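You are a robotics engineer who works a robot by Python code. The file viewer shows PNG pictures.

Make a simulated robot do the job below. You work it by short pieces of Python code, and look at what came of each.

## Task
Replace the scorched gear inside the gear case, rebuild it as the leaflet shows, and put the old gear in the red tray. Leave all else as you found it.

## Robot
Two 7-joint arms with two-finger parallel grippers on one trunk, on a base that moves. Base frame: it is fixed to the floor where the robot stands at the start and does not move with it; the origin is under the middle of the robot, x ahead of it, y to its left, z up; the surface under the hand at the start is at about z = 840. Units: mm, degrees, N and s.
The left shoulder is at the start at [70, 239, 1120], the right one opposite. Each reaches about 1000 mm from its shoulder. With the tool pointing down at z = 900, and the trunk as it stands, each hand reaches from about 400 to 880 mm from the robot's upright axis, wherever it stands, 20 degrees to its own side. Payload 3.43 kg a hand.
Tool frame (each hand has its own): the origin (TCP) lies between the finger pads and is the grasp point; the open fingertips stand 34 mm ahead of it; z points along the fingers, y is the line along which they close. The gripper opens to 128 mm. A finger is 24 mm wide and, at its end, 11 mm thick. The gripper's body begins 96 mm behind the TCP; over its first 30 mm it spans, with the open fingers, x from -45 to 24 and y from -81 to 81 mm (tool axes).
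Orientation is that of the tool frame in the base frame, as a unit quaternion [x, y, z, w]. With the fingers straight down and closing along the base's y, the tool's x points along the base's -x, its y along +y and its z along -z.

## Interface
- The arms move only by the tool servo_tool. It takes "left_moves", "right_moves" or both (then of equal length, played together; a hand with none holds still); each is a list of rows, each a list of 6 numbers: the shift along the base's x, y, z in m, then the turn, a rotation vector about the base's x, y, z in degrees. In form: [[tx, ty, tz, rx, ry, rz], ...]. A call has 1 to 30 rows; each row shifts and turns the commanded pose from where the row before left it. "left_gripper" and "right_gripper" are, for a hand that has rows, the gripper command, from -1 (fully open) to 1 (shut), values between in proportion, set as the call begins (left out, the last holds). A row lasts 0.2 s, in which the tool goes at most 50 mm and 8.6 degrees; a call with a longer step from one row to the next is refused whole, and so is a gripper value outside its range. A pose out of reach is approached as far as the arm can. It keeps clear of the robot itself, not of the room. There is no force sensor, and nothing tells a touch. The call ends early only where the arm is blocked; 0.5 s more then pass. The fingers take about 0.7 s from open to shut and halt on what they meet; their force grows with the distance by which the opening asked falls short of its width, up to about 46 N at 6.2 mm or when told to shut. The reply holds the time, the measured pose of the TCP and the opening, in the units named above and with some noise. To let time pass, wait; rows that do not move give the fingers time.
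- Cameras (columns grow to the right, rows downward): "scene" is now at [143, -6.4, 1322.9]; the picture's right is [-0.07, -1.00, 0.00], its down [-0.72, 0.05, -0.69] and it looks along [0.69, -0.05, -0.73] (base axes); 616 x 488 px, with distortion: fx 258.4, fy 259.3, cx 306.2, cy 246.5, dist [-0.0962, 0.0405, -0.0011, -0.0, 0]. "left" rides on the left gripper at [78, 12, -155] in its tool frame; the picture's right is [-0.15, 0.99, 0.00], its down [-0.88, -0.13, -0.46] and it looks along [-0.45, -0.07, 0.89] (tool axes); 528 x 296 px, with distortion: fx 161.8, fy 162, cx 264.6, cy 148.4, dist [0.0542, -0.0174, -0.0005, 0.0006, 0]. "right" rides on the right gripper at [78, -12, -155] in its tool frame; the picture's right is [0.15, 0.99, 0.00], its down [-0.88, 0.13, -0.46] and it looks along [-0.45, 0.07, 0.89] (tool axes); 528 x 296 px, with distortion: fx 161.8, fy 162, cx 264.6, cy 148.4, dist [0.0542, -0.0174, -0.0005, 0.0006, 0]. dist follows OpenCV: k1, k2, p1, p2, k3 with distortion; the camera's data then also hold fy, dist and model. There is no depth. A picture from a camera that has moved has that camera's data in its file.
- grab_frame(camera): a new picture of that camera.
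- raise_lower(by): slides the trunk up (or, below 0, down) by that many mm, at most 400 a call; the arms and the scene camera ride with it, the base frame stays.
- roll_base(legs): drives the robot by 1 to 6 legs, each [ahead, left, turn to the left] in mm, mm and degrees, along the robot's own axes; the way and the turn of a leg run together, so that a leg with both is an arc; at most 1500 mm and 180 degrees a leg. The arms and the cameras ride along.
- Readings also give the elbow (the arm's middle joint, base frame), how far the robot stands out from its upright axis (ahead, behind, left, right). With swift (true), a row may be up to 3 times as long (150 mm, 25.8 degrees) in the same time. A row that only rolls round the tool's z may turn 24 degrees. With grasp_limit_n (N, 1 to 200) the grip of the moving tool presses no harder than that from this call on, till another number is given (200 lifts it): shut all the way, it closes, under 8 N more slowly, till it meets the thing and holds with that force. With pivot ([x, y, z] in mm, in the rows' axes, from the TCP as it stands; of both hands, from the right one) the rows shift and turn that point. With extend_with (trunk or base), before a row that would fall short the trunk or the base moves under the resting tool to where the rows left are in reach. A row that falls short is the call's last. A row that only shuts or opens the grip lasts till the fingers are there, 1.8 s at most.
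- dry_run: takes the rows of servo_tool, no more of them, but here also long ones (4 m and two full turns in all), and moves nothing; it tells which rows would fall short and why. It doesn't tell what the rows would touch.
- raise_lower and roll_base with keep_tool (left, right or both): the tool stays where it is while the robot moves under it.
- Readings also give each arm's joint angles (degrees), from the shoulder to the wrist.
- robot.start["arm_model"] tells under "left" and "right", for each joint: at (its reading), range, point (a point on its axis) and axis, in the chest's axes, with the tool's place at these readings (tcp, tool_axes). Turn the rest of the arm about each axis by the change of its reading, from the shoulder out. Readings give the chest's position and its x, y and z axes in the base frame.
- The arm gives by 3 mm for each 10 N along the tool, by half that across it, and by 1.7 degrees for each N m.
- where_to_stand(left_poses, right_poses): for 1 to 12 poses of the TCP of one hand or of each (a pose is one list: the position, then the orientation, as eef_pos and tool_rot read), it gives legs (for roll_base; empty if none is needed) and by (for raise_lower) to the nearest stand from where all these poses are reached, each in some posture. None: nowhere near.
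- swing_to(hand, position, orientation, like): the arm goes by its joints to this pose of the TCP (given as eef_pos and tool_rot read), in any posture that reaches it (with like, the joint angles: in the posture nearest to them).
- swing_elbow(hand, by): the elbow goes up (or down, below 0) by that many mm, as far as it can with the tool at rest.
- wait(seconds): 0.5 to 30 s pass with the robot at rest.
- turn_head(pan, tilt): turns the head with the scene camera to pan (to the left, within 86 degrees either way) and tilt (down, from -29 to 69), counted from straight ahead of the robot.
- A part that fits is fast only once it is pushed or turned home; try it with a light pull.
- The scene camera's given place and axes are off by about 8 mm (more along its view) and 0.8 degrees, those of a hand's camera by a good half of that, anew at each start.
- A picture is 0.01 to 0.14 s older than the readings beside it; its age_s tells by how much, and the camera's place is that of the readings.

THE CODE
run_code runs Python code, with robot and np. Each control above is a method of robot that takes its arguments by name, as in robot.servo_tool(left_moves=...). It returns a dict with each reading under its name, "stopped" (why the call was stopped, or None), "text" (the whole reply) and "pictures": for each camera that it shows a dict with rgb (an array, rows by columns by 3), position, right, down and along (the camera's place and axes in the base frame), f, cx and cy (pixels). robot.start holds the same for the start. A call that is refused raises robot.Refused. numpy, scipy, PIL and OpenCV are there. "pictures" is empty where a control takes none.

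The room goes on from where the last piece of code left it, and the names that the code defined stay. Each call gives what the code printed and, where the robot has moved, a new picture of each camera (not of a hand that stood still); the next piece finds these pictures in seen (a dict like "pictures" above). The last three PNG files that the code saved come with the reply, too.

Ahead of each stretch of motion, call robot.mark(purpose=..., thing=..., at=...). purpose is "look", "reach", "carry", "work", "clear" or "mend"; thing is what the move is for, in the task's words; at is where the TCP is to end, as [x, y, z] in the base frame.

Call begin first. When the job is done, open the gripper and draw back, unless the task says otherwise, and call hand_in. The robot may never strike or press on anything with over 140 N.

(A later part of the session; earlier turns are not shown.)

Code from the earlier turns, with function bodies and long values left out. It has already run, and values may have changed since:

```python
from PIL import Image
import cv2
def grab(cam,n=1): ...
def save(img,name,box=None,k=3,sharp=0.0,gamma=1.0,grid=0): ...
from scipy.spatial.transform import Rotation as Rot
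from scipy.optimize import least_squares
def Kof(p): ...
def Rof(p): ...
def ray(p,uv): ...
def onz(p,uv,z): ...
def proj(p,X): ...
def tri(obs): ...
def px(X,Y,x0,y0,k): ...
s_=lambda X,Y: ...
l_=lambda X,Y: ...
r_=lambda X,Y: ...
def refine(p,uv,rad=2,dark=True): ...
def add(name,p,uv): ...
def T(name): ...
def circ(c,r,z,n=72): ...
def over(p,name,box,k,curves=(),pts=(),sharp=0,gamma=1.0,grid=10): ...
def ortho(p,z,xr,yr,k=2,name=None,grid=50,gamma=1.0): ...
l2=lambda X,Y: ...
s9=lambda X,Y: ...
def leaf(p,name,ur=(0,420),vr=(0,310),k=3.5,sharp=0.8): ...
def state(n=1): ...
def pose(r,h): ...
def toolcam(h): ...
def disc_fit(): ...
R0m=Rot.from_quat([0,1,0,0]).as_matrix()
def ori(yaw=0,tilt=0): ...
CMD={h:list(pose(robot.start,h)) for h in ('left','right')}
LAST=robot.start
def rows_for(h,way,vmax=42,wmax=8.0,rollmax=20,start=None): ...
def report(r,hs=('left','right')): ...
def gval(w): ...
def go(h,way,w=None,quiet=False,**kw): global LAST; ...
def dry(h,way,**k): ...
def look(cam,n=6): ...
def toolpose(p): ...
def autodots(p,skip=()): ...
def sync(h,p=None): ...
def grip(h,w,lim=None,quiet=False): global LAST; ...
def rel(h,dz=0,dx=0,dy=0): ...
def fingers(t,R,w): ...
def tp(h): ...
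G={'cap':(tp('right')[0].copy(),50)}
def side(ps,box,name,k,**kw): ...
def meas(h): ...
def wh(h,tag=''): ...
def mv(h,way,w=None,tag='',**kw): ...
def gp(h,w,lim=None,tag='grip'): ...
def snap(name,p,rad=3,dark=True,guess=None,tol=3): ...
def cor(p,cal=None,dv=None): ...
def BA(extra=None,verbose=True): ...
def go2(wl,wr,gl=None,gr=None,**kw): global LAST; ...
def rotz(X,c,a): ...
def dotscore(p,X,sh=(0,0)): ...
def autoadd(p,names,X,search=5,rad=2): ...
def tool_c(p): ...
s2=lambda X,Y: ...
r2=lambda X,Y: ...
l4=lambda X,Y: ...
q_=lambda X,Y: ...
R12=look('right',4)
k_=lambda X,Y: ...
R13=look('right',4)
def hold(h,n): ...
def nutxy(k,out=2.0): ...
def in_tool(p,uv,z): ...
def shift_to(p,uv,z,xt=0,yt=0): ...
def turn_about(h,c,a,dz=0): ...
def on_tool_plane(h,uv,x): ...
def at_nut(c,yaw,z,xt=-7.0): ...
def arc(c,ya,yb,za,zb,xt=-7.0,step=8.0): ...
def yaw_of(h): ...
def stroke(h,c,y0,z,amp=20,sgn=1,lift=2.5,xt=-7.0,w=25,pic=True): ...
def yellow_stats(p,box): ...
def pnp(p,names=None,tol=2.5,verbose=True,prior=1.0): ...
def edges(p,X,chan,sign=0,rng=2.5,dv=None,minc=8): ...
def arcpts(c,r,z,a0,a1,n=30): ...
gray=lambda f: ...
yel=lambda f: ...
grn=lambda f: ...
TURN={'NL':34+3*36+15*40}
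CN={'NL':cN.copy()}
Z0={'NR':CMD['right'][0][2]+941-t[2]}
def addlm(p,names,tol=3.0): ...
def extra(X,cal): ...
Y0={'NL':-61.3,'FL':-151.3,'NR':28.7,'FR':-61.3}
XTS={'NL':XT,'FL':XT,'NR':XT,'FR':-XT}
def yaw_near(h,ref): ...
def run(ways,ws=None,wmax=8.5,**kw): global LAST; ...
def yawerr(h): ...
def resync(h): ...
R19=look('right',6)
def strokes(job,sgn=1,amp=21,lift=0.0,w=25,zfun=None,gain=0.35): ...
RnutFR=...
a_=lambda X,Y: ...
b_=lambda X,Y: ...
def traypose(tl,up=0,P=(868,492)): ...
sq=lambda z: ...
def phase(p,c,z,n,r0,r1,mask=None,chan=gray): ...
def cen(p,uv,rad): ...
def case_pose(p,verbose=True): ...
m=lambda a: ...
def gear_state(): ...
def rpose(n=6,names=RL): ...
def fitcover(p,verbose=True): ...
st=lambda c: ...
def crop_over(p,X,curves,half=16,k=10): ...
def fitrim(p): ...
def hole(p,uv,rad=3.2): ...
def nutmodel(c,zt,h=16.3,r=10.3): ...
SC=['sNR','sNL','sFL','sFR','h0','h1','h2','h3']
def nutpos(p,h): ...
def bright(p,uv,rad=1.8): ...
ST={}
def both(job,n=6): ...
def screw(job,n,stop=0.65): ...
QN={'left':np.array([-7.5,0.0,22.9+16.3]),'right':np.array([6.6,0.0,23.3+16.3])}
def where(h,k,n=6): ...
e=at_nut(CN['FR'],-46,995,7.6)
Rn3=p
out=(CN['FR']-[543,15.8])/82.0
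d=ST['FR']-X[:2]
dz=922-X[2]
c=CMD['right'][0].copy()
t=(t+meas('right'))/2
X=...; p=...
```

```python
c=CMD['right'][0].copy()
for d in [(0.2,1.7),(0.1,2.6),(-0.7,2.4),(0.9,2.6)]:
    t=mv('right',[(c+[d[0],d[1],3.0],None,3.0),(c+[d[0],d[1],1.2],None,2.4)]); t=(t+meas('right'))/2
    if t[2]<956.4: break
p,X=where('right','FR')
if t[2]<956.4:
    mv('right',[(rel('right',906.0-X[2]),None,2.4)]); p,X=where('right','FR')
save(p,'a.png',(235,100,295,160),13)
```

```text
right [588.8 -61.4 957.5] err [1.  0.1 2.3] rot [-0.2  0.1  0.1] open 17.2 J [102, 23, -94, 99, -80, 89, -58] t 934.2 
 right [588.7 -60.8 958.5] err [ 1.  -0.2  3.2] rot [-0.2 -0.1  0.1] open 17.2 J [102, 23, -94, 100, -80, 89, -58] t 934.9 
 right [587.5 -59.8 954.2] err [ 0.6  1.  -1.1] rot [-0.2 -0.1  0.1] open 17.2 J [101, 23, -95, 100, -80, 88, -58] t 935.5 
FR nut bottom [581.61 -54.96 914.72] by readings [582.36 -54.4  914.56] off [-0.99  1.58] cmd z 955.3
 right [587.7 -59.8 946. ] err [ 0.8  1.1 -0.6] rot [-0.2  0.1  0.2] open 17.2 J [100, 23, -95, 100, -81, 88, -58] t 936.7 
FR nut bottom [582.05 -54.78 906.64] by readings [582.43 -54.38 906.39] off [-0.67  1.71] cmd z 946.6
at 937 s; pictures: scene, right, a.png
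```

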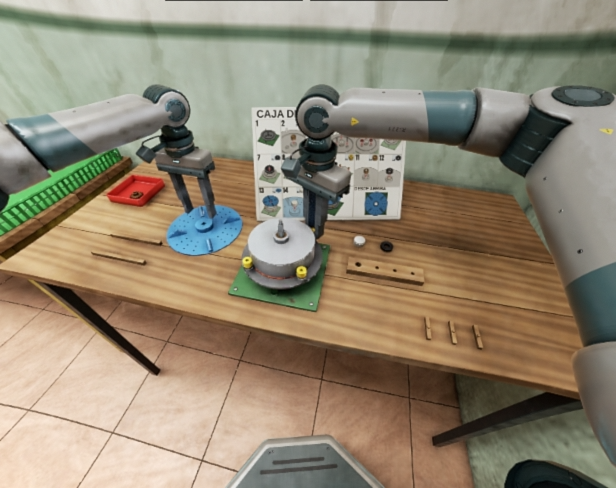

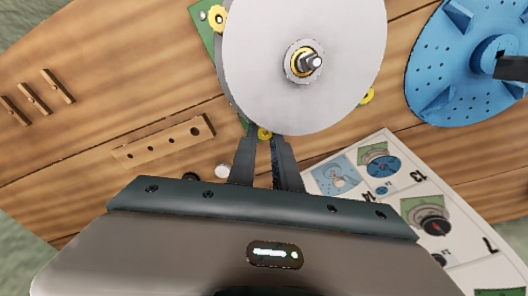

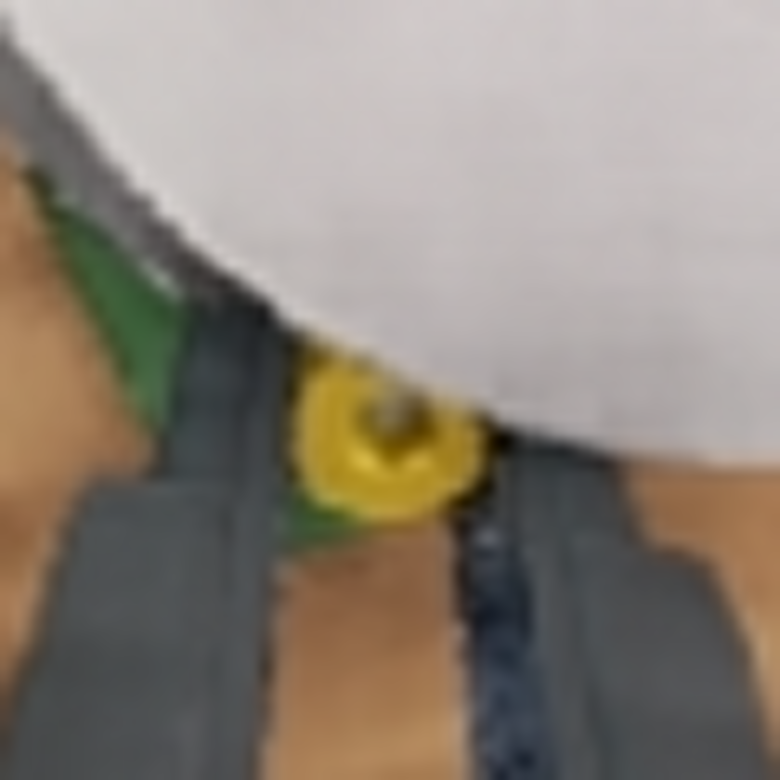

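```python
robot.mark(purpose='work',thing='nuts',at=[584,-63,942])
JOB={'right':'FR'}
print(resync('right')); zr=CMD['right'][0][2]
run({'right':arc(CN['FR'],-46,-82.3,zr-1.5,zr-2.0,6.6,8.45)}); wh('right')
TURN['FR']=1440-36
for i in range(4): strokes(JOB,sgn=-1,lift=-1.2)
a=meas('right'); mv('right',[(rel('right',4.5),None,2.3)]); rise=meas('right')[2]-a[2]; print('rise',rise)
if rise<1.5: o=screw(JOB,6)
```

```text
[ 0.8   1.08 -0.59]
 right [583.2 -62.5 945.8] err [-0.3  0.1  1.8] rot [0.1 0.1 0.3] open 17.1 J [102, 24, -97, 101, -80, 86, -22] t 938.1 
 | FR  1362 dz -0.2 z 944.5 lag +0.3 open 16.9 e0 [-0.6 -1.1 -0.7]
 | FR  1320 dz -1.0 z 945.5 lag +0.0 open 17.1 e0 [1.3 0.3 1.2]
 | FR  1278 dz +0.2 z 944.6 lag +0.0 open 17.7 e0 [-0.2  1.1 -0.8]
 | FR  1236 dz -1.3 z 945.8 lag +0.0 open 17.4 e0 [-1.1 -1.2  2. ]
 right [584.7 -63.4 945.7] err [ 1.4  0.4 -3.3] rot [ 0.1 -0.1 -0.2] open 17.3 J [102, 24, -98, 102, -80, 85, -21] t 954.7 
rise -0.01940283224439554
 | FR  1194 dz +0.4 z 944.9 lag +0.0 open 17.9 e0 [-1.2 -0.5 -0.4]
 | FR  1152 dz +0.2 z 945.0 lag -0.2 open 17.7 e0 [1.5 0.5 0.1]
 | FR  1110 dz +0.1 z 944.3 lag -0.3 open 18.0 e0 [ 0.5 -0.3 -0.5]
 | FR  1068 dz -0.1 z 946.1 lag +0.0 open 17.9 e0 [-0.1  0.1  1.6]
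 | FR  1026 dz -0.1 z 944.4 lag -0.2 open 18.0 e0 [0.5 0.1 0. ]
 | FR   984 dz -0.4 z 944.8 lag -0.2 open 18.4 e0 [-0.2  0.6  0.9]
at 980 s; pictures: scene, right
```

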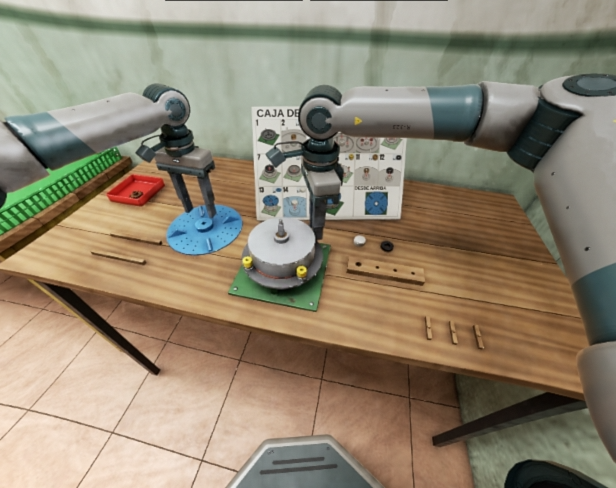

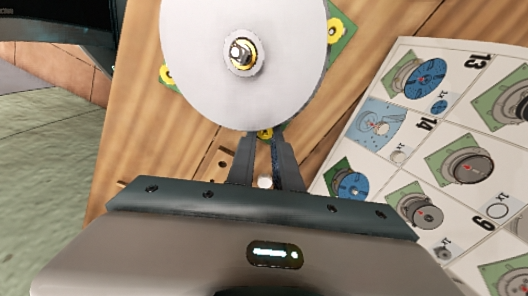

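```python
Rsq1=look('right',10)
o=screw(JOB,14)
```

```text
| FR   942 dz -0.1 z 943.9 lag +0.0 open 18.3 e0 [-0.1 -1.  -0.3]
 | FR   900 dz -0.8 z 944.4 lag +0.2 open 18.1 e0 [0.1 0.1 1. ]
 | FR   858 dz -0.2 z 943.0 lag -0.2 open 18.1 e0 [-0.8  0.7 -0.9]
 | FR   816 dz -0.1 z 944.4 lag +0.0 open 17.3 e0 [ 0.2 -0.3  0.6]
 | FR   774 dz -0.4 z 944.2 lag +0.3 open 17.1 e0 [-2.1  0.9  0.8]
 | FR   732 dz -0.8 z 944.6 lag +0.0 open 16.9 e0 [ 1.1 -0.   1.8]
 | FR   690 dz -1.2 z 942.7 lag +0.2 open 17.2 e0 [0.3 0.4 0.4]
 | FR   648 dz -0.5 z 943.6 lag +0.0 open 17.7 e0 [-0.4  0.1  0.7]
 | FR   606 dz +0.3 z 944.8 lag +0.0 open 17.6 e0 [0.  1.7 1.2]
 | FR   564 dz +0.7 z 944.4 lag +0.0 open 18.4 e0 [1.  0.7 0.5]
 | FR   522 dz -0.2 z 943.6 lag +0.2 open 18.3 e0 [-0.4 -2.   0.8]
 | FR   480 dz +0.1 z 944.4 lag -0.2 open 18.1 e0 [0.1 0.4 1.3]
 | FR   438 dz -0.0 z 943.1 lag +0.0 open 18.2 e0 [-0.3  0.9  0.4]
 | FR   396 dz -0.3 z 942.0 lag -0.2 open 18.5 e0 [-0.4 -1.2 -0.5]
at 1037 s; pictures: scene
```

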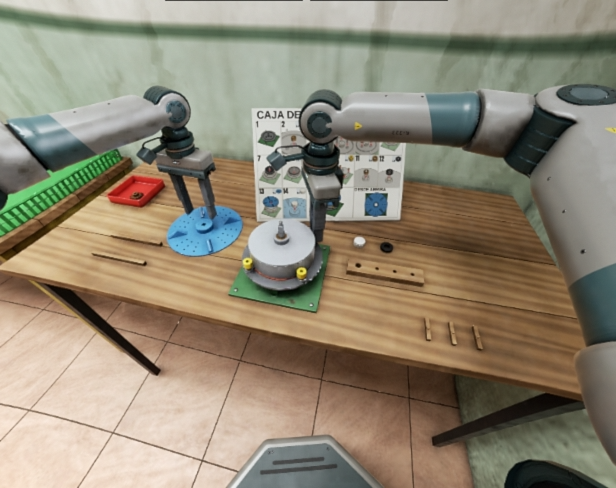

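```python
SQ=[]
for i in range(13):
    o=strokes(JOB,sgn=-1,lift=-0.2)
    if i%3==0: SQ.append(look('right',4))
    if o['FR'][1]>0.65: break
Rsq2=look('right',10)
side([Rsq1,Rsq2],(210,25,275,90),'a.png',12,sharp=0.5)
```

```text
| FR   354 dz -0.3 z 942.8 lag +0.2 open 17.9 e0 [-0.5 -0.4  0.5]
 | FR   312 dz +0.8 z 944.2 lag -0.2 open 17.8 e0 [-0.3  0.7  0.9]
 | FR   270 dz -0.2 z 943.3 lag +0.3 open 17.4 e0 [-1.  -0.2  1.1]
 | FR   228 dz -0.7 z 943.3 lag -0.2 open 17.2 e0 [0.  0.3 1.7]
 | FR   186 dz -1.3 z 942.2 lag -0.3 open 17.4 e0 [-0.5  1.3  1.4]
 | FR   144 dz +1.0 z 941.7 lag -0.2 open 17.2 e0 [-1.2  0.1 -1.3]
 | FR   102 dz +0.5 z 941.7 lag +0.0 open 17.4 e0 [ 0.6 -0.5 -0.7]
 | FR    60 dz +0.4 z 943.2 lag -0.2 open 17.5 e0 [ 0.3 -0.3  1. ]
 | FR    18 dz +0.6 z 942.5 lag +0.0 open 17.8 e0 [ 1.1 -1.4  0.2]
 | FR   -24 dz +0.1 z 941.9 lag +0.0 open 18.0 e0 [ 0.6 -0.7  0.3]
 | FR   -66 dz -0.9 z 941.9 lag +0.3 open 17.0 e0 [-0.7  0.4  1.4]
 | FR  -108 dz -0.3 z 942.2 lag +0.3 open 18.3 e0 [1.8 0.7 1.1]
 | FR  -150 dz -0.1 z 942.0 lag +0.3 open 18.0 e0 [-0.6 -0.   1. ]
at 1090 s; pictures: scene, a.png
```

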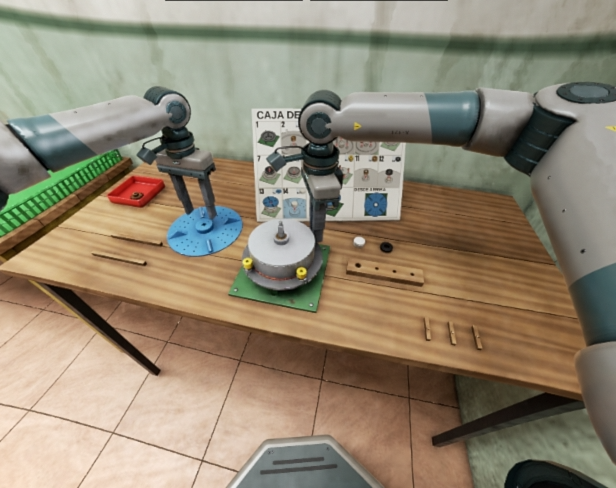

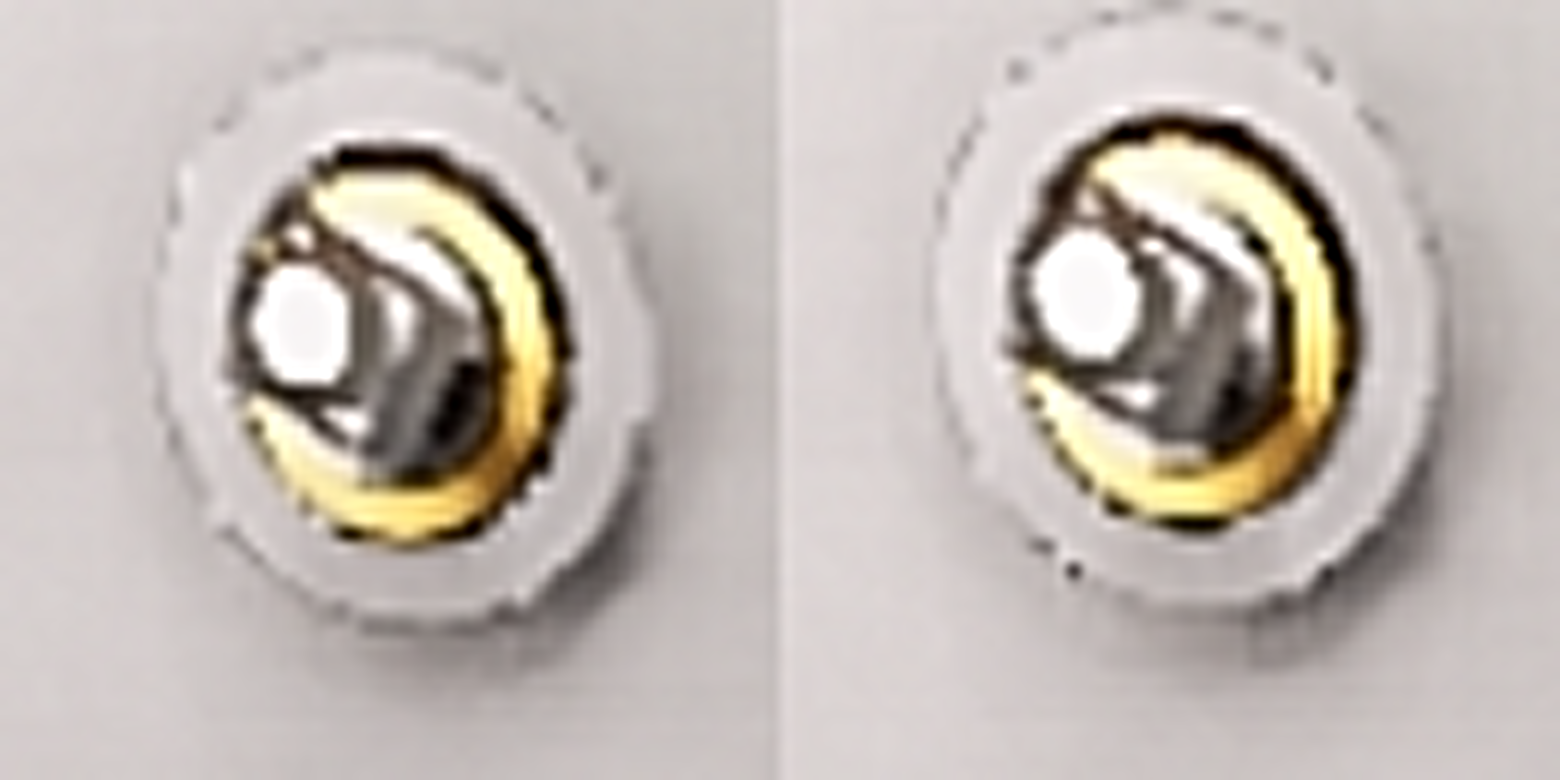

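```python
def yawavg(h,n=8):
    e=[]
    for i in range(n):
        t,R=tp(h); e.append(Rot.from_matrix(R@CMD[h][1].T).as_rotvec(degrees=True))
    return np.mean(e,0),np.std(e,0)
print(yawavg('right'),LAST['right_joint angles'])
side([Rsq1]+SQ[1:]+[Rsq2],(252,120,278,146),'a.png',11)
print(toolpose(R19)[0], Rot.from_matrix(toolpose(R19)[1]@R0m.T).as_rotvec(degrees=True))
side([R19,RnutFR],(235,100,295,160),'b.png',12)
```

```text
(array([-0.13, -0.06,  0.19]), array([0., 0., 0.])) [101.3, 23.8, -96.9, 101.3, -80.7, 85.8, -21.5]
[587.22 -61.1  966.31] [ -0.23   0.   -61.35]
at 1090 s; pictures: a.png, b.png
```

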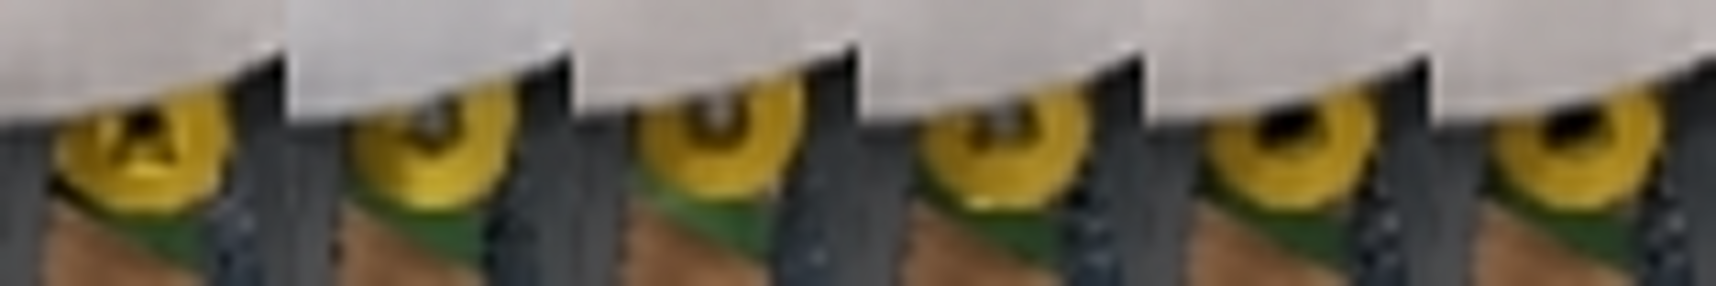

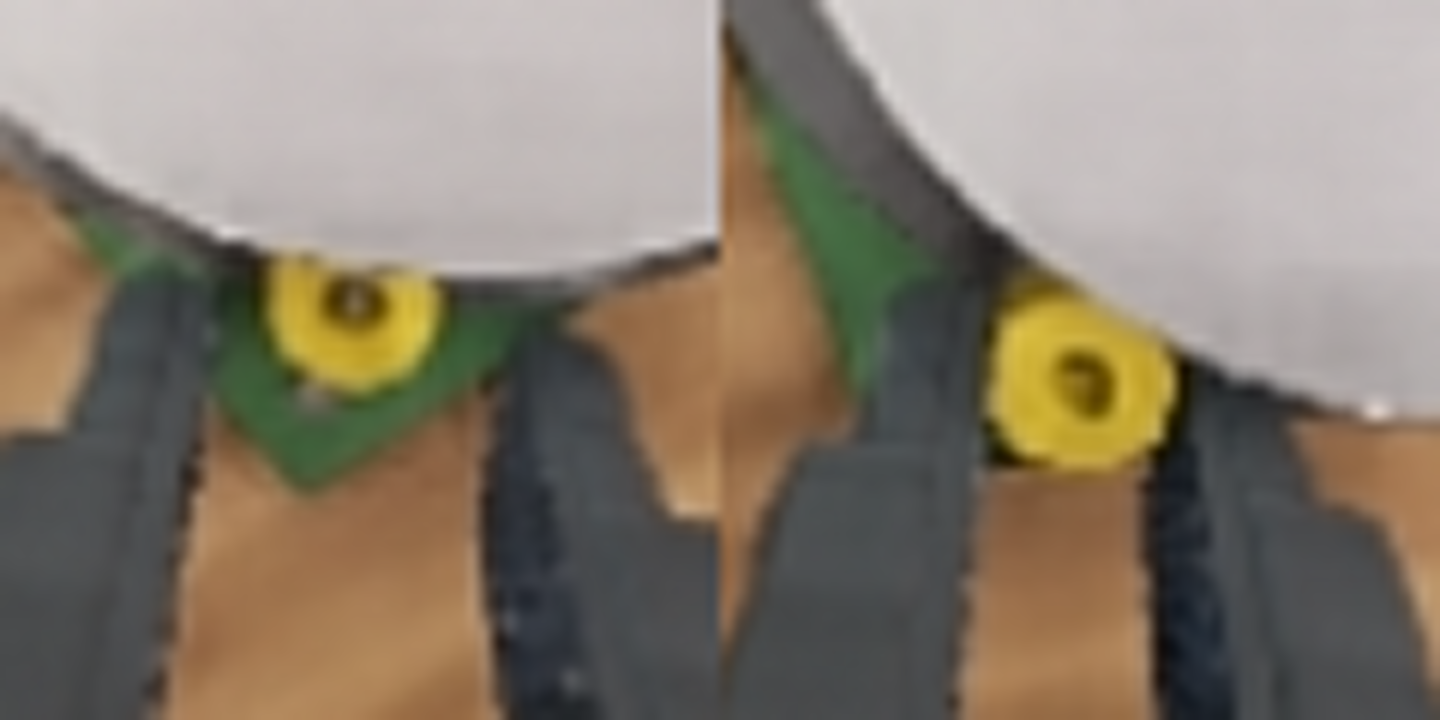

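```python
def probe(h,k,n=3,amp=21):
    z=Z0[k]+max(TURN[k],0)/360.
    run({h:hold(h,1)+arc(CN[k],yaw_near(h,Y0[k]),Y0[k]+amp,CMD[h][0][2],z,XTS[k],8.45)},{h:25})
    print('open  lag %+.2f'%yawavg(h,1)[0][2],(meas(h)-CMD[h][0]).round(1))
    run({h:hold(h,2)},{h:0}); print('shut  lag %+.2f %+.2f'%(yawavg(h,1)[0][2],yawerr(h)),LAST[h+'_opening'])
    ys=np.linspace(Y0[k]+amp,Y0[k]-amp,n+1); ims=[look(h,3)]
    for i in range(n):
        run({h:arc(CN[k],ys[i],ys[i+1],z,z,XTS[k],8.45)})
        print('part  lag %+.2f %+.2f'%(yawavg(h,1)[0][2],yawerr(h)),LAST[h+'_opening'],(meas(h)-CMD[h][0]).round(1)); ims.append(look(h,3))
    TURN[k]-=2*amp; return ims
ims=probe('right','FR'); side(ims,(250,118,280,148),'a.png',13)
```

```text
open  lag +0.15 [ 0.4  0.4 -0.8]
shut  lag +0.13 +0.17 18.1
part  lag +0.86 +0.81 17.2 [ 0.1  1.1 -0.5]
part  lag +1.17 +1.14 18.2 [ 0.2  0.4 -1.1]
part  lag +0.68 +0.74 18.3 [ 0.9 -0.6 -0.3]
at 1095 s; pictures: scene, a.png
```

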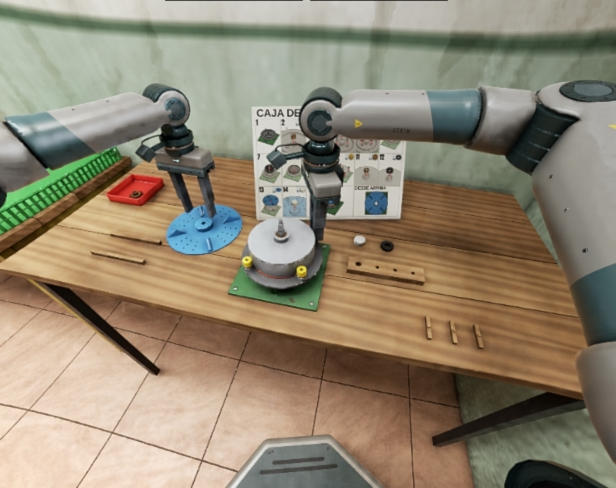

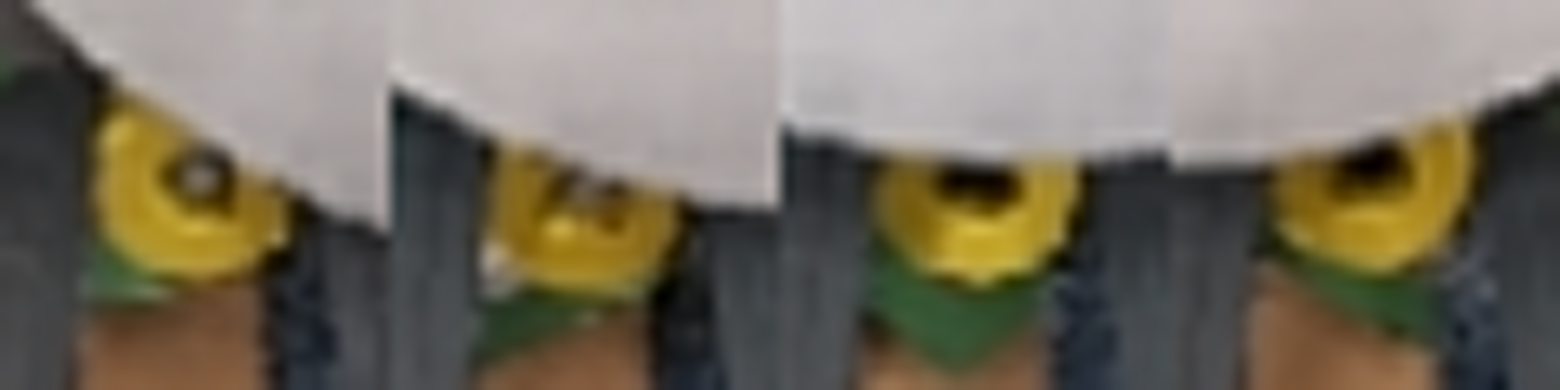

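```python
def sqr(c,a,ang,z,n=12):
    P=np.array([[1,1],[-1,1],[-1,-1],[1,-1],[1,1]])*a/2; Rz=Rot.from_euler('z',ang,degrees=True).as_matrix()[:2,:2]
    Q=np.concatenate([np.linspace(P[i],P[i+1],n) for i in range(4)])@Rz.T+c; return np.c_[Q,np.full(len(Q),z)]
def orth(p,z,c,half=16,k=14):
    return ortho(p,z,(c[0]-half,c[0]+half),(c[1]-half,c[1]+half),k=k,grid=0)
views=[Rn3]+ims+[Rsq2,R19,RnutFR]
out_=[]
for p in views:
    pnp(p,SC,verbose=False); out_.append(orth(p,982,(543,15.8),14,14))
Image.fromarray(np.vstack([np.hstack(out_[:4]),np.hstack(out_[4:])])).save('a.png')
```

```text
at 1095 s; pictures: a.png
```

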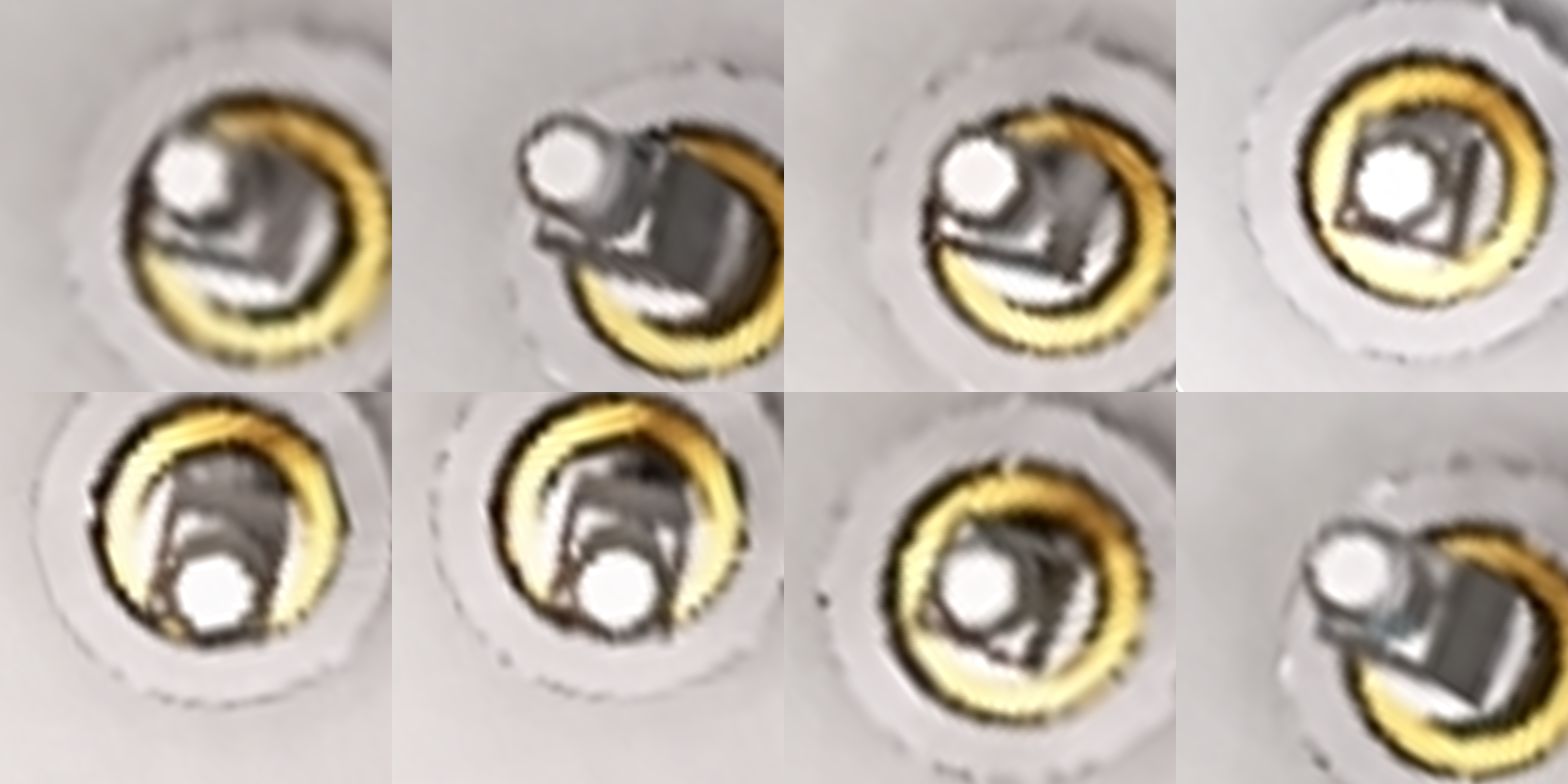

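```python
p=ims[2]; rows=[]
u=cen(p,proj(cor(p),[543,15.8,990])[0],5.5); cp=onz(cor(p),u,990)[:2]; print('pin',cp); PIN=cp
for ang in (-8,-10.5,-13):
    rows.append(crop_over(p,np.r_[cp,982],[sqr(cp,9.2,ang,982,20),sqr(cp,9.2,ang,962,20)],half=14,k=19))
Image.fromarray(np.hstack(rows)).save('a.png')
robot.mark(purpose='clear',thing='nuts',at=[588,-70,990])
run({'right':hold('right',2)},{'right':25}); resync('right')
mv('right',[(rel('right',20,1,-2),None,20),(rel('right',42,3,-8),None)])
robot.mark(purpose='reach',thing='seal',at=[600.5,-254.6,877.5])
mv('right',[((596,-170,975),ori(-25)),((600,-248,930),ori(12)),((600.6,-254.6,905),ori(15),14)],w=48)
p=look('right'); Rs0=p; pnp(p,SC)
side([p,R12,R13],(215,85,315,185),'b.png',5.3)
print(G['seal'],toolpose(R12)[0],toolpose(R13)[0])
```

```text
pin [544.46  16.38]
 right [586.4 -70.6 985.5] err [0.7 3.5 2.6] rot [-0.2 -0.1  0. ] open 25.1 J [104, 24, -94, 100, -77, 90, -23] t 1096.9 
 right [ 601.6 -250.7  906.8] err [1.  3.9 1.8] rot [ 0.   0.  -0.1] open 48.3 J [94, 46, -93, 104, -87, 89, -136] t 1101.0 
['sNR', 'sFR', 'h0', 'h1', 'h2', 'h3'] dv [ 0.26 -0.87 -0.03 -0.   -0.09 -0.06] res 0.9189337890052798
(array([544.51,  16.18, 988.65]), 15) [544.42  16.06 988.49] [544.22  16.6  997.73]
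at 1101 s; pictures: scene, right, a.png, b.png
```

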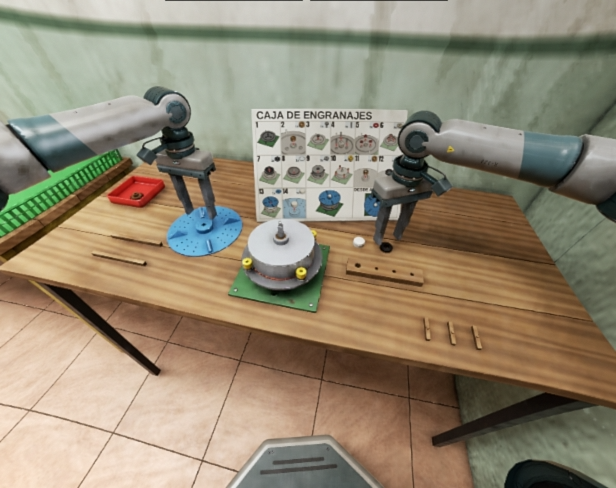

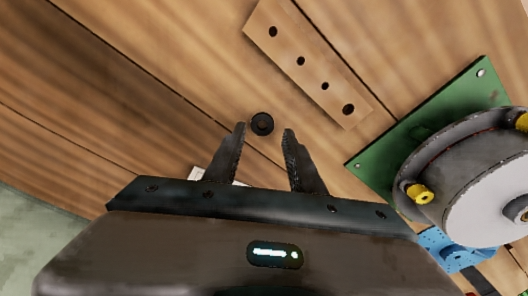

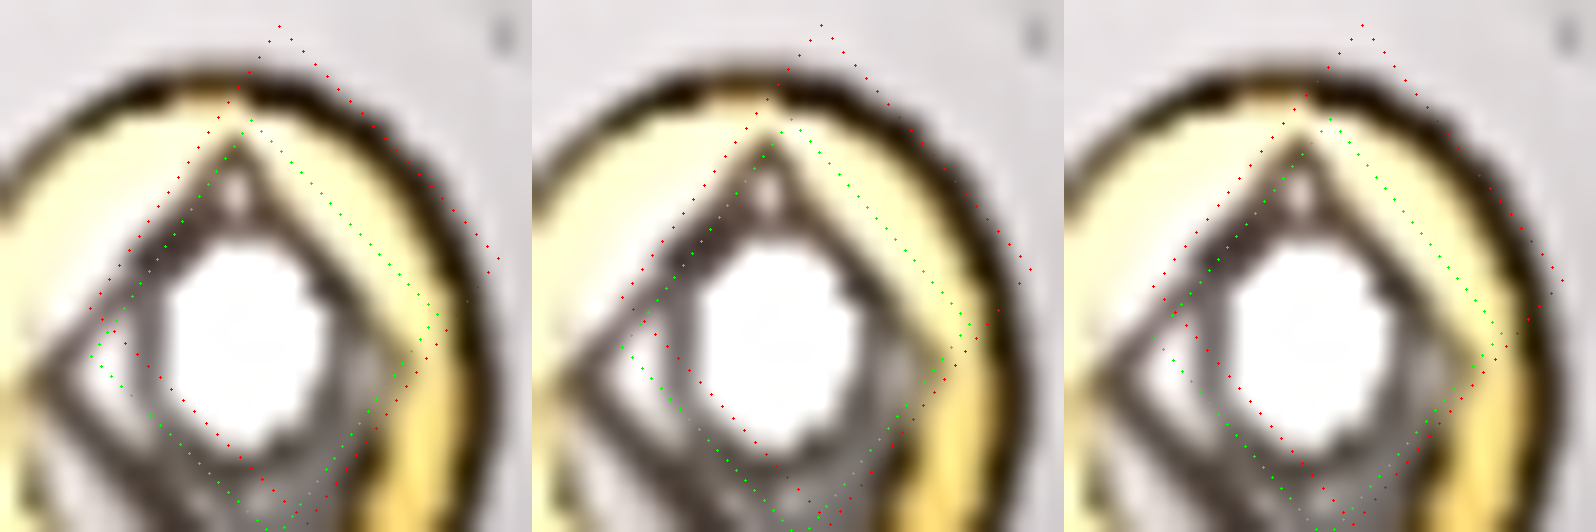

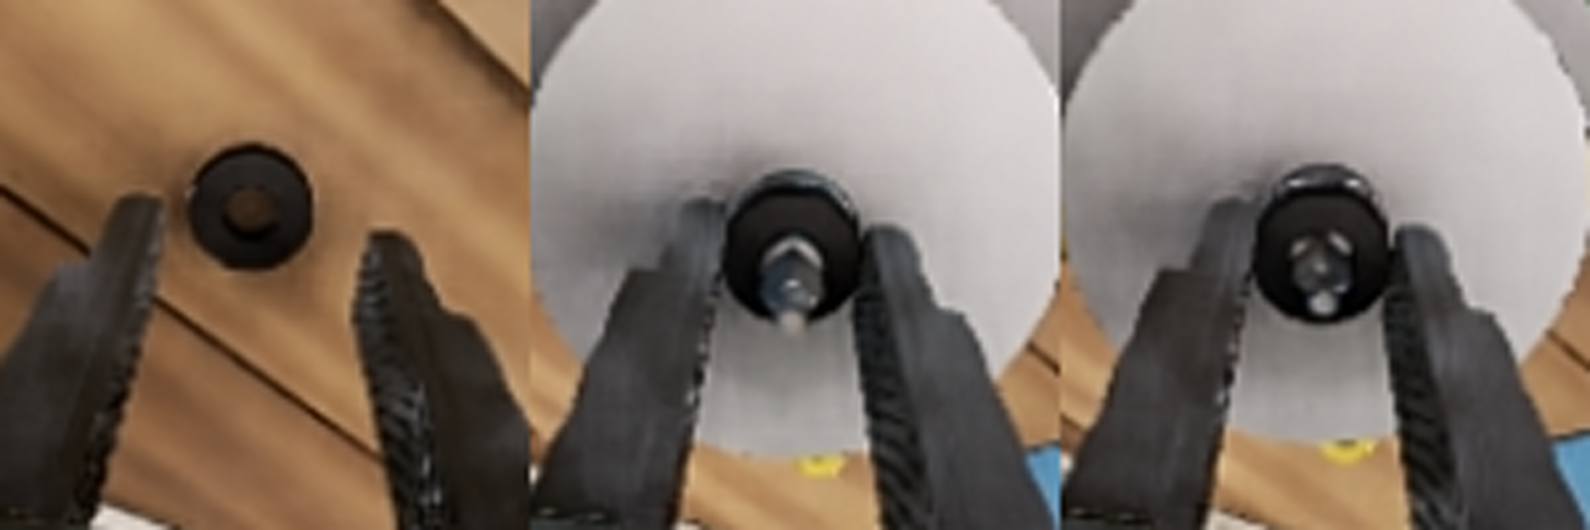

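```python
def sil(p,c,r,z0,z1,chan,minc=10,arcs=None,rng=2.0):
    """fit the silhouette of an upright cylinder: near side = bottom rim, far side = top rim"""
    c=np.array(c,float); cam=cor(p)['position']
    for it in range(4):
        a0=np.arctan2(cam[1]-c[1],cam[0]-c[0]); P=[]
        for z,aa in ((z0,np.radians(np.linspace(-80,80,30))),(z1,np.radians(np.linspace(100,260,30)))):
            X=np.c_[c[0]+r*np.cos(a0+aa),c[1]+r*np.sin(a0+aa),np.full(len(aa),z)]
            P+=[onz(cor(p),e[1],z)[:2] for e in edges(p,X,chan,0,rng,minc=minc)]
        P=np.array(P); o=least_squares(lambda v:np.linalg.norm(P-v[:2],axis=1)-v[2],np.r_[c,r],loss='soft_l1',f_scale=0.3); c=o.x[:2]; r=o.x[2]
    return c,r,len(P),np.median(np.abs(o.fun))
c0=onz(cor(Rs0),(262,123.6),844.7)[:2]
cs,rs,n,e=sil(Rs0,c0,17.3,840.7,848.7,lambda f:f[...,0]); print(cs,rs,n,e)
t,R=tool_c(Rs0); d=cs-t[:2]; print('shift',d)
resync('right')
mv('right',[(np.r_[CMD['right'][0][:2]+d,877.2],None,12)])
Rs1=look('right'); pnp(Rs1,SC); print(sil(Rs1,cs,17.3,840.7,848.7,lambda f:f[...,0]),tool_c(Rs1)[0])
gp('right',0)
Rs2=look('right'); pnp(Rs2,SC); cs2=sil(Rs2,cs,17.3,840.7,848.7,lambda f:f[...,0]); t,R=tool_c(Rs2); print(cs2,t,R.T@(np.r_[cs2[0],840.7]-t))
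side([Rs1,Rs2,R13],(235,105,295,165),'a.png',9,gamma=0.6)
```

```text
[ 599.02 -255.47] 16.642284031351352 60 0.12655439876576402
shift [-2.48 -4.26]
 right [ 598.1 -256.8  875.6] err [-0.9 -1.9 -1.6] rot [-0.1 -0.1 -0.2] open 48.3 J [92, 46, -94, 105, -90, 87, -136] t 1102.0 
['sNR', 'sFR', 'h1', 'h2', 'h3'] dv [ 1.04  0.26  0.59 -0.07 -0.08 -0.11] res 0.8671774023212038
(array([ 598.66, -255.78]), np.float64(16.67392587005842), 57, np.float64(0.0843842604439331)) [ 598.99 -256.43  876.25]
grip right [ 599.2 -256.3  875.4] err [ 0.1 -1.4 -1.8] rot [-0.   0.1 -0.1] open 32.6 J [92, 46, -94, 105, -90, 87, -136] t 1102.9 
['sNR', 'sFR', 'h0', 'h1', 'h2', 'h3'] dv [-0.1  -0.41  1.    0.03  0.08 -0.1 ] res 0.35182481184074277
(array([ 599.49, -256.36]), np.float64(16.62889727791235), 60, np.float64(0.10278079059563616)) [ 599.47 -255.98  875.99] [-0.02 -0.36 35.29]
at 1103 s; pictures: scene, right, a.png
```

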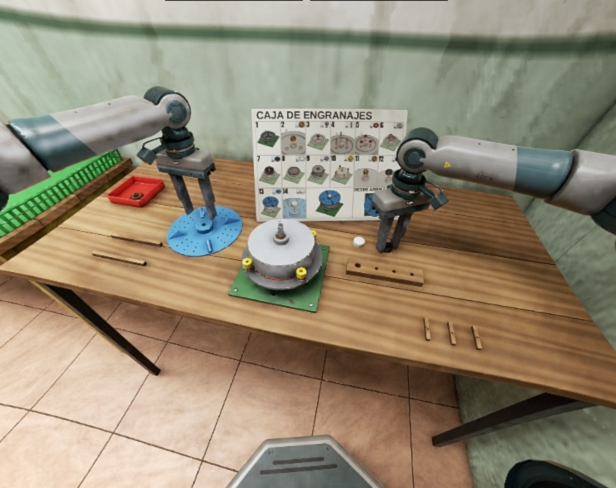

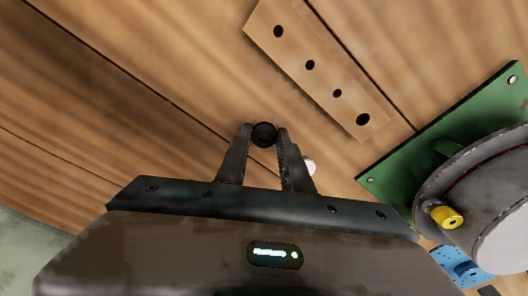

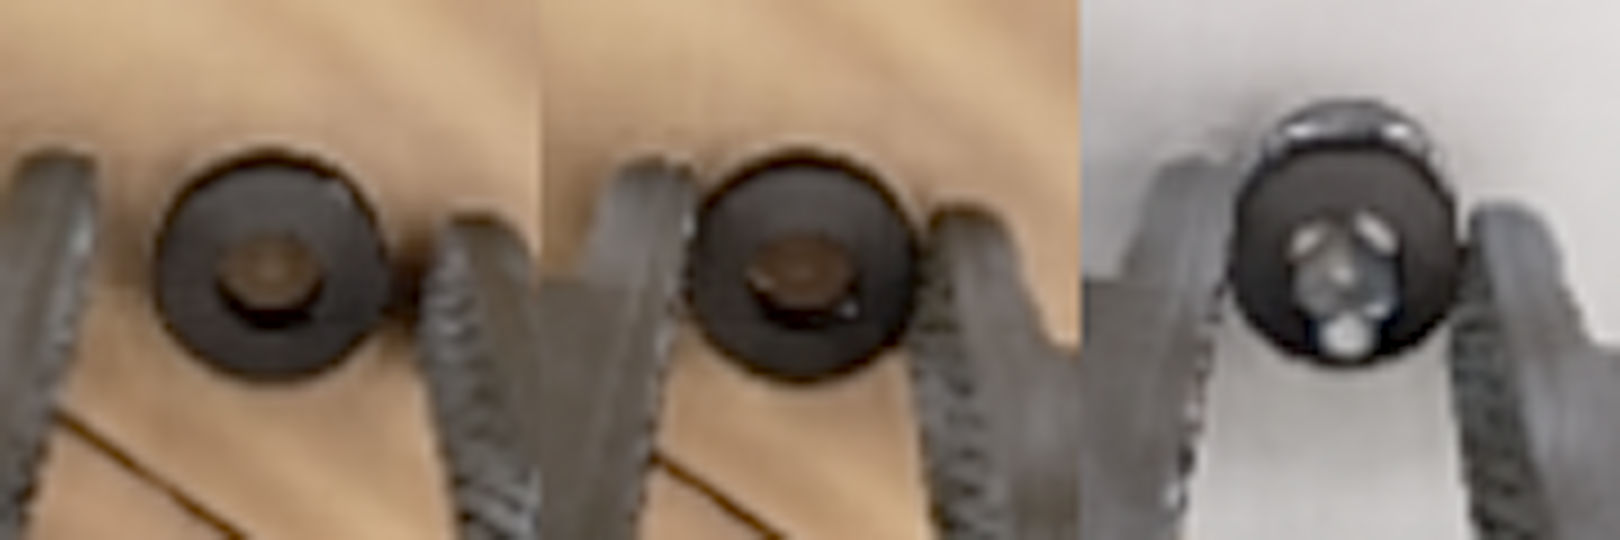

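```python
robot.mark(purpose='carry',thing='seal',at=[543.3,15.8,986])
resync('right')
mv('right',[(rel('right',35),None),((575,-140,1010),None),((548,-20,1042),None),((543.3,15.8,1040),None,18),((543.3,15.8,1031),None,9)])
p=look('right',8); pnp(p,SC); Rs3=p; t,R=tool_c(p); print(t)
Image.fromarray(np.hstack([crop_over(p,np.r_[543.3,15.8,985],[circ((543.3,15.8),3,990,24),circ(t[:2],7.3,t[2]-35.3,24),circ((543.3,15.8),17.5,950,48)],half=24,k=16),
   cv2.resize((255*(p['rgb'][105:153,240:288]/255.)**0.55).astype(np.uint8),None,fx=16,fy=16,interpolation=cv2.INTER_CUBIC)])).save('a.png')
```

```text
right [ 541.6   12.1 1032.3] err [-1.7 -3.7  1.3] rot [-0.1  0.1 -0.2] open 32.6 J [106, 15, -88, 99, -74, 94, -110] t 1106.7 
['sNR', 'sNL', 'sFR', 'h0', 'h1', 'h2'] dv [ 0.02 -0.18 -0.14  0.01 -0.01  0.02] res 0.2758224910165552
[ 541.76   12.63 1032.6 ]
at 1107 s; pictures: scene, right, a.png
```

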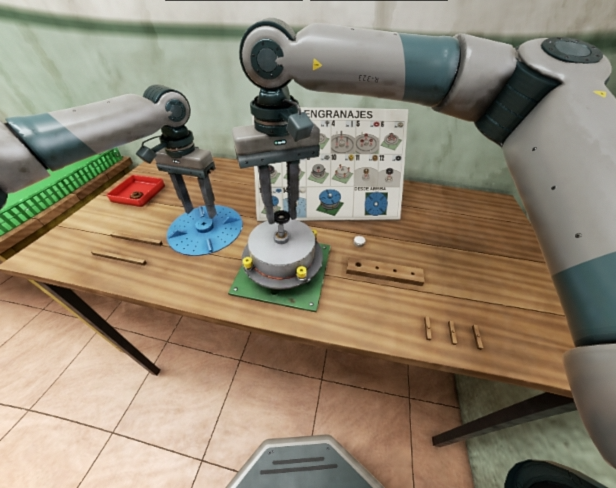

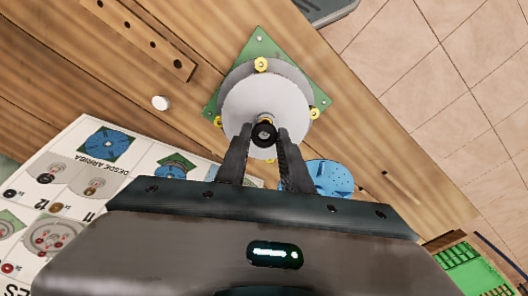

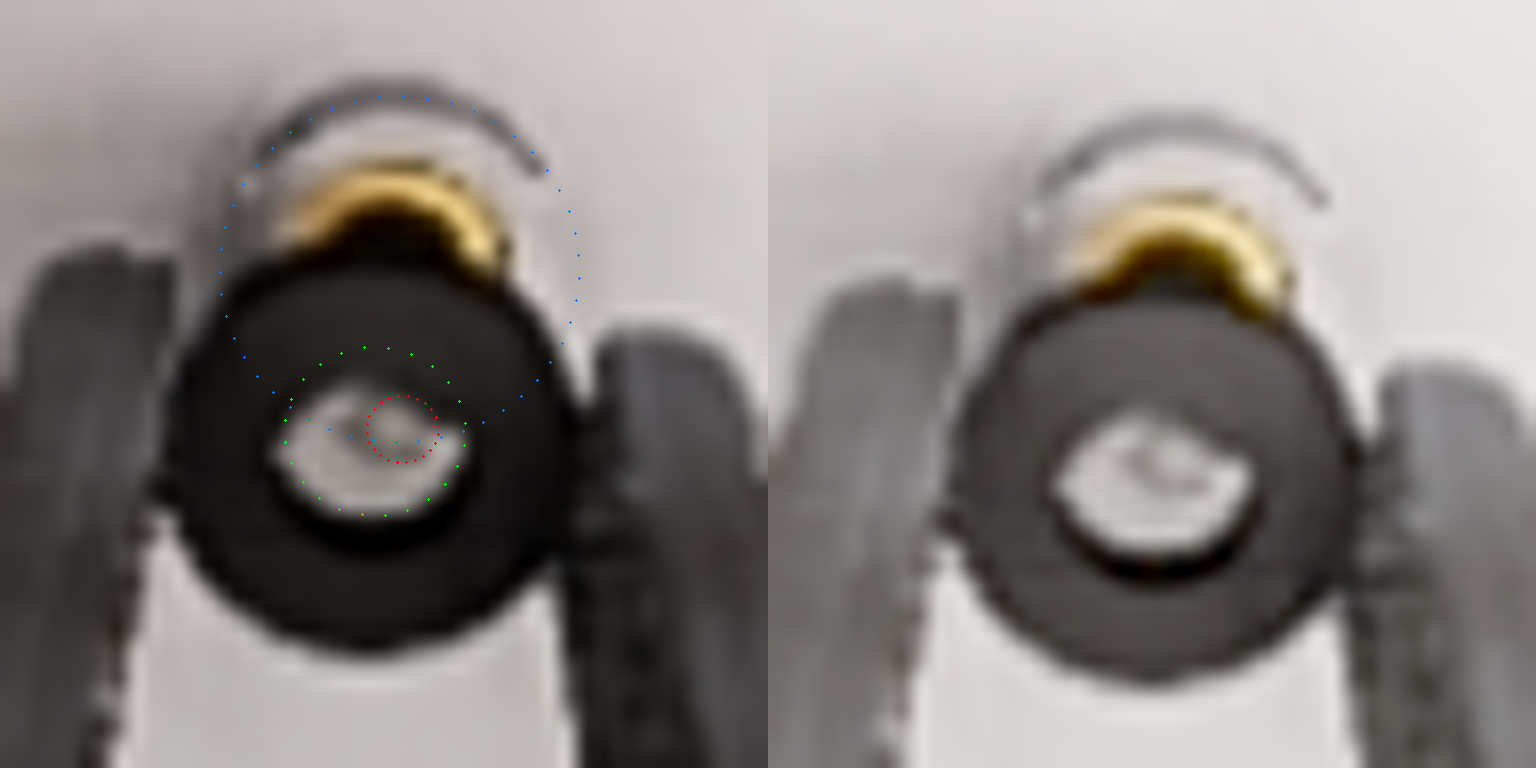

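```python
resync('right')
mv('right',[((543.2,15.9,1027),None,5),((543.2,15.9,1019.5),None,4)])
def sealview(tag):
    p=look('right',8); pnp(p,SC,verbose=False); t,R=tool_c(p); print('visual',t)
    Image.fromarray(np.hstack([crop_over(p,np.r_[t[:2],t[2]-33],[circ((543.3,15.7),3,990,24),circ(t[:2],7.3,t[2]-35.3,24),sqr((543.3,15.7),9.4,-10.7,982,8)],half=22,k=17),
       cv2.resize((255*(p['rgb'][112:156,242:286]/255.)**0.55).astype(np.uint8),None,fx=17,fy=17,interpolation=cv2.INTER_CUBIC)])).save(tag); return p,t
Rs4,t=sealview('a.png')
```

```text
right [ 543.9   18.8 1018.3] err [ 0.7  2.9 -1.2] rot [-0.1  0.1 -0.2] open 32.6 J [105, 14, -88, 99, -75, 93, -110] t 1107.8 
visual [ 543.86   19.53 1019.08]
at 1108 s; pictures: scene, right, a.png
```

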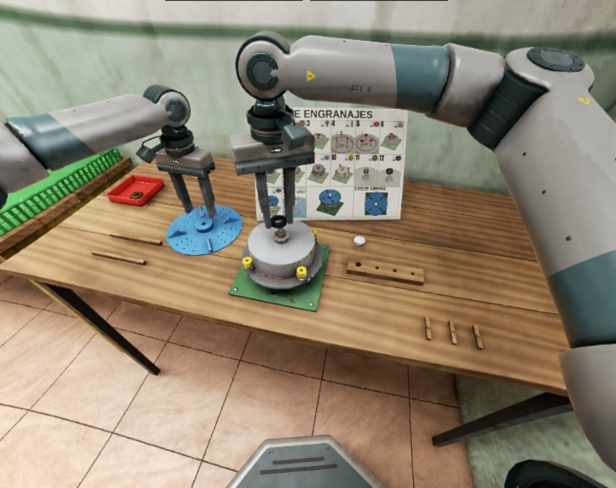

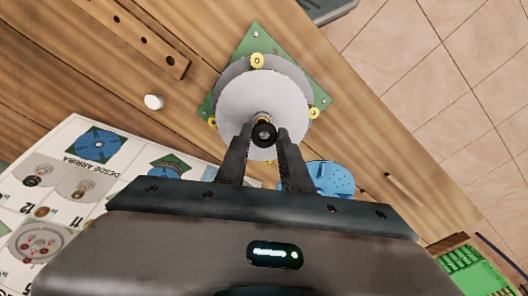

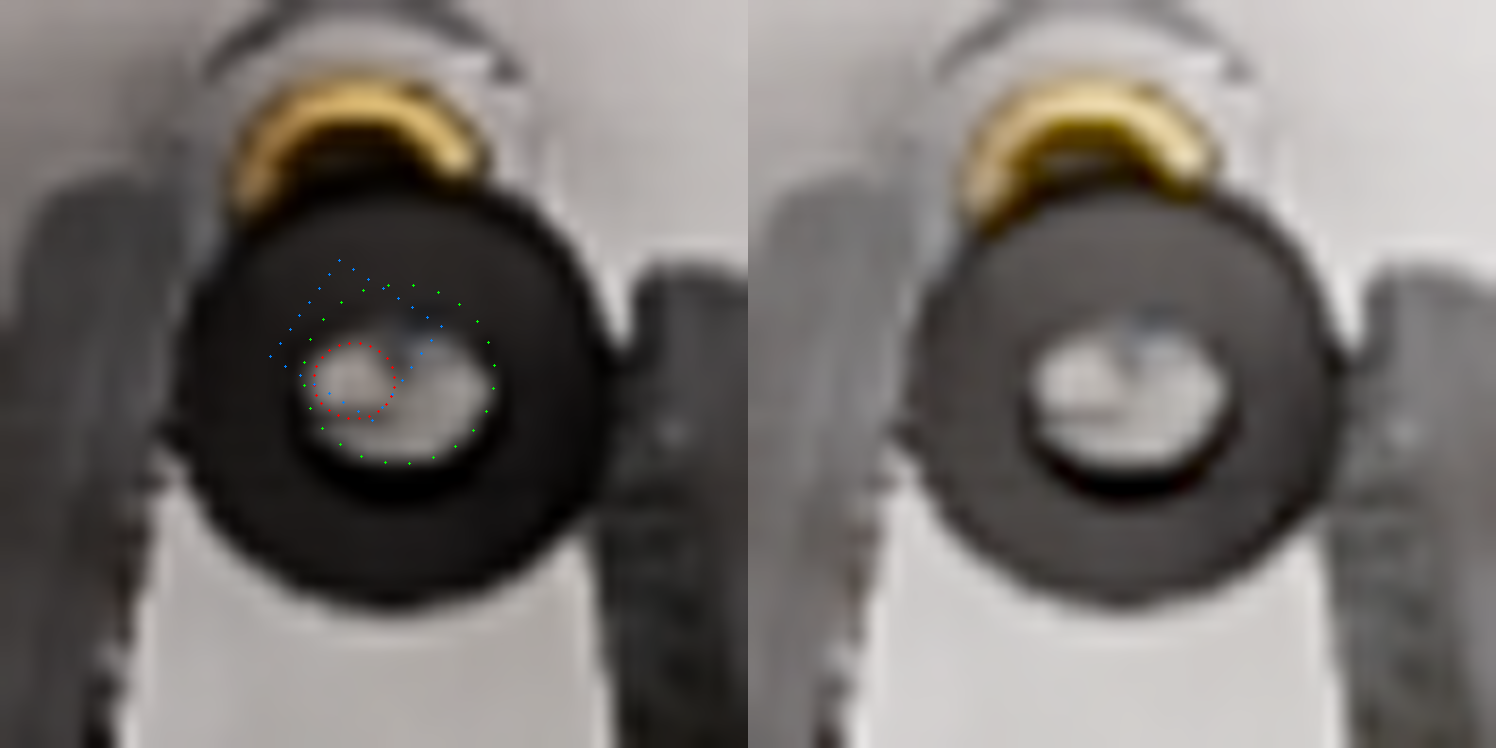

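```python
def nudge(h,target,tol=0.55,n=4,gain=0.75,dz=0.0):
    for i in range(n):
        p=look(h,4); pnp(p,SC,verbose=False); t=0.65*tool_c(p)[0]+0.35*meas(h); e=np.array(target)-t[:2]
        print('at',t.round(2),'to go',e.round(2))
        if np.linalg.norm(e)<tol or i==n-1: return t
        go(h,[(CMD[h][0]+np.r_[gain*e,dz],None,2.0)],quiet=True)
nudge('right',(543.25,15.9))
Rs5,t=sealview('a.png')
```

```text
at [ 543.91   19.24 1018.83] to go [-0.66 -3.34]
at [ 544.98   17.38 1018.98] to go [-1.73 -1.48]
at [ 543.87   16.58 1018.9 ] to go [-0.62 -0.68]
at [ 542.54   16.38 1018.59] to go [ 0.71 -0.48]
visual [ 542.59   16.48 1018.75]
at 1109 s; pictures: scene, right, a.png
```

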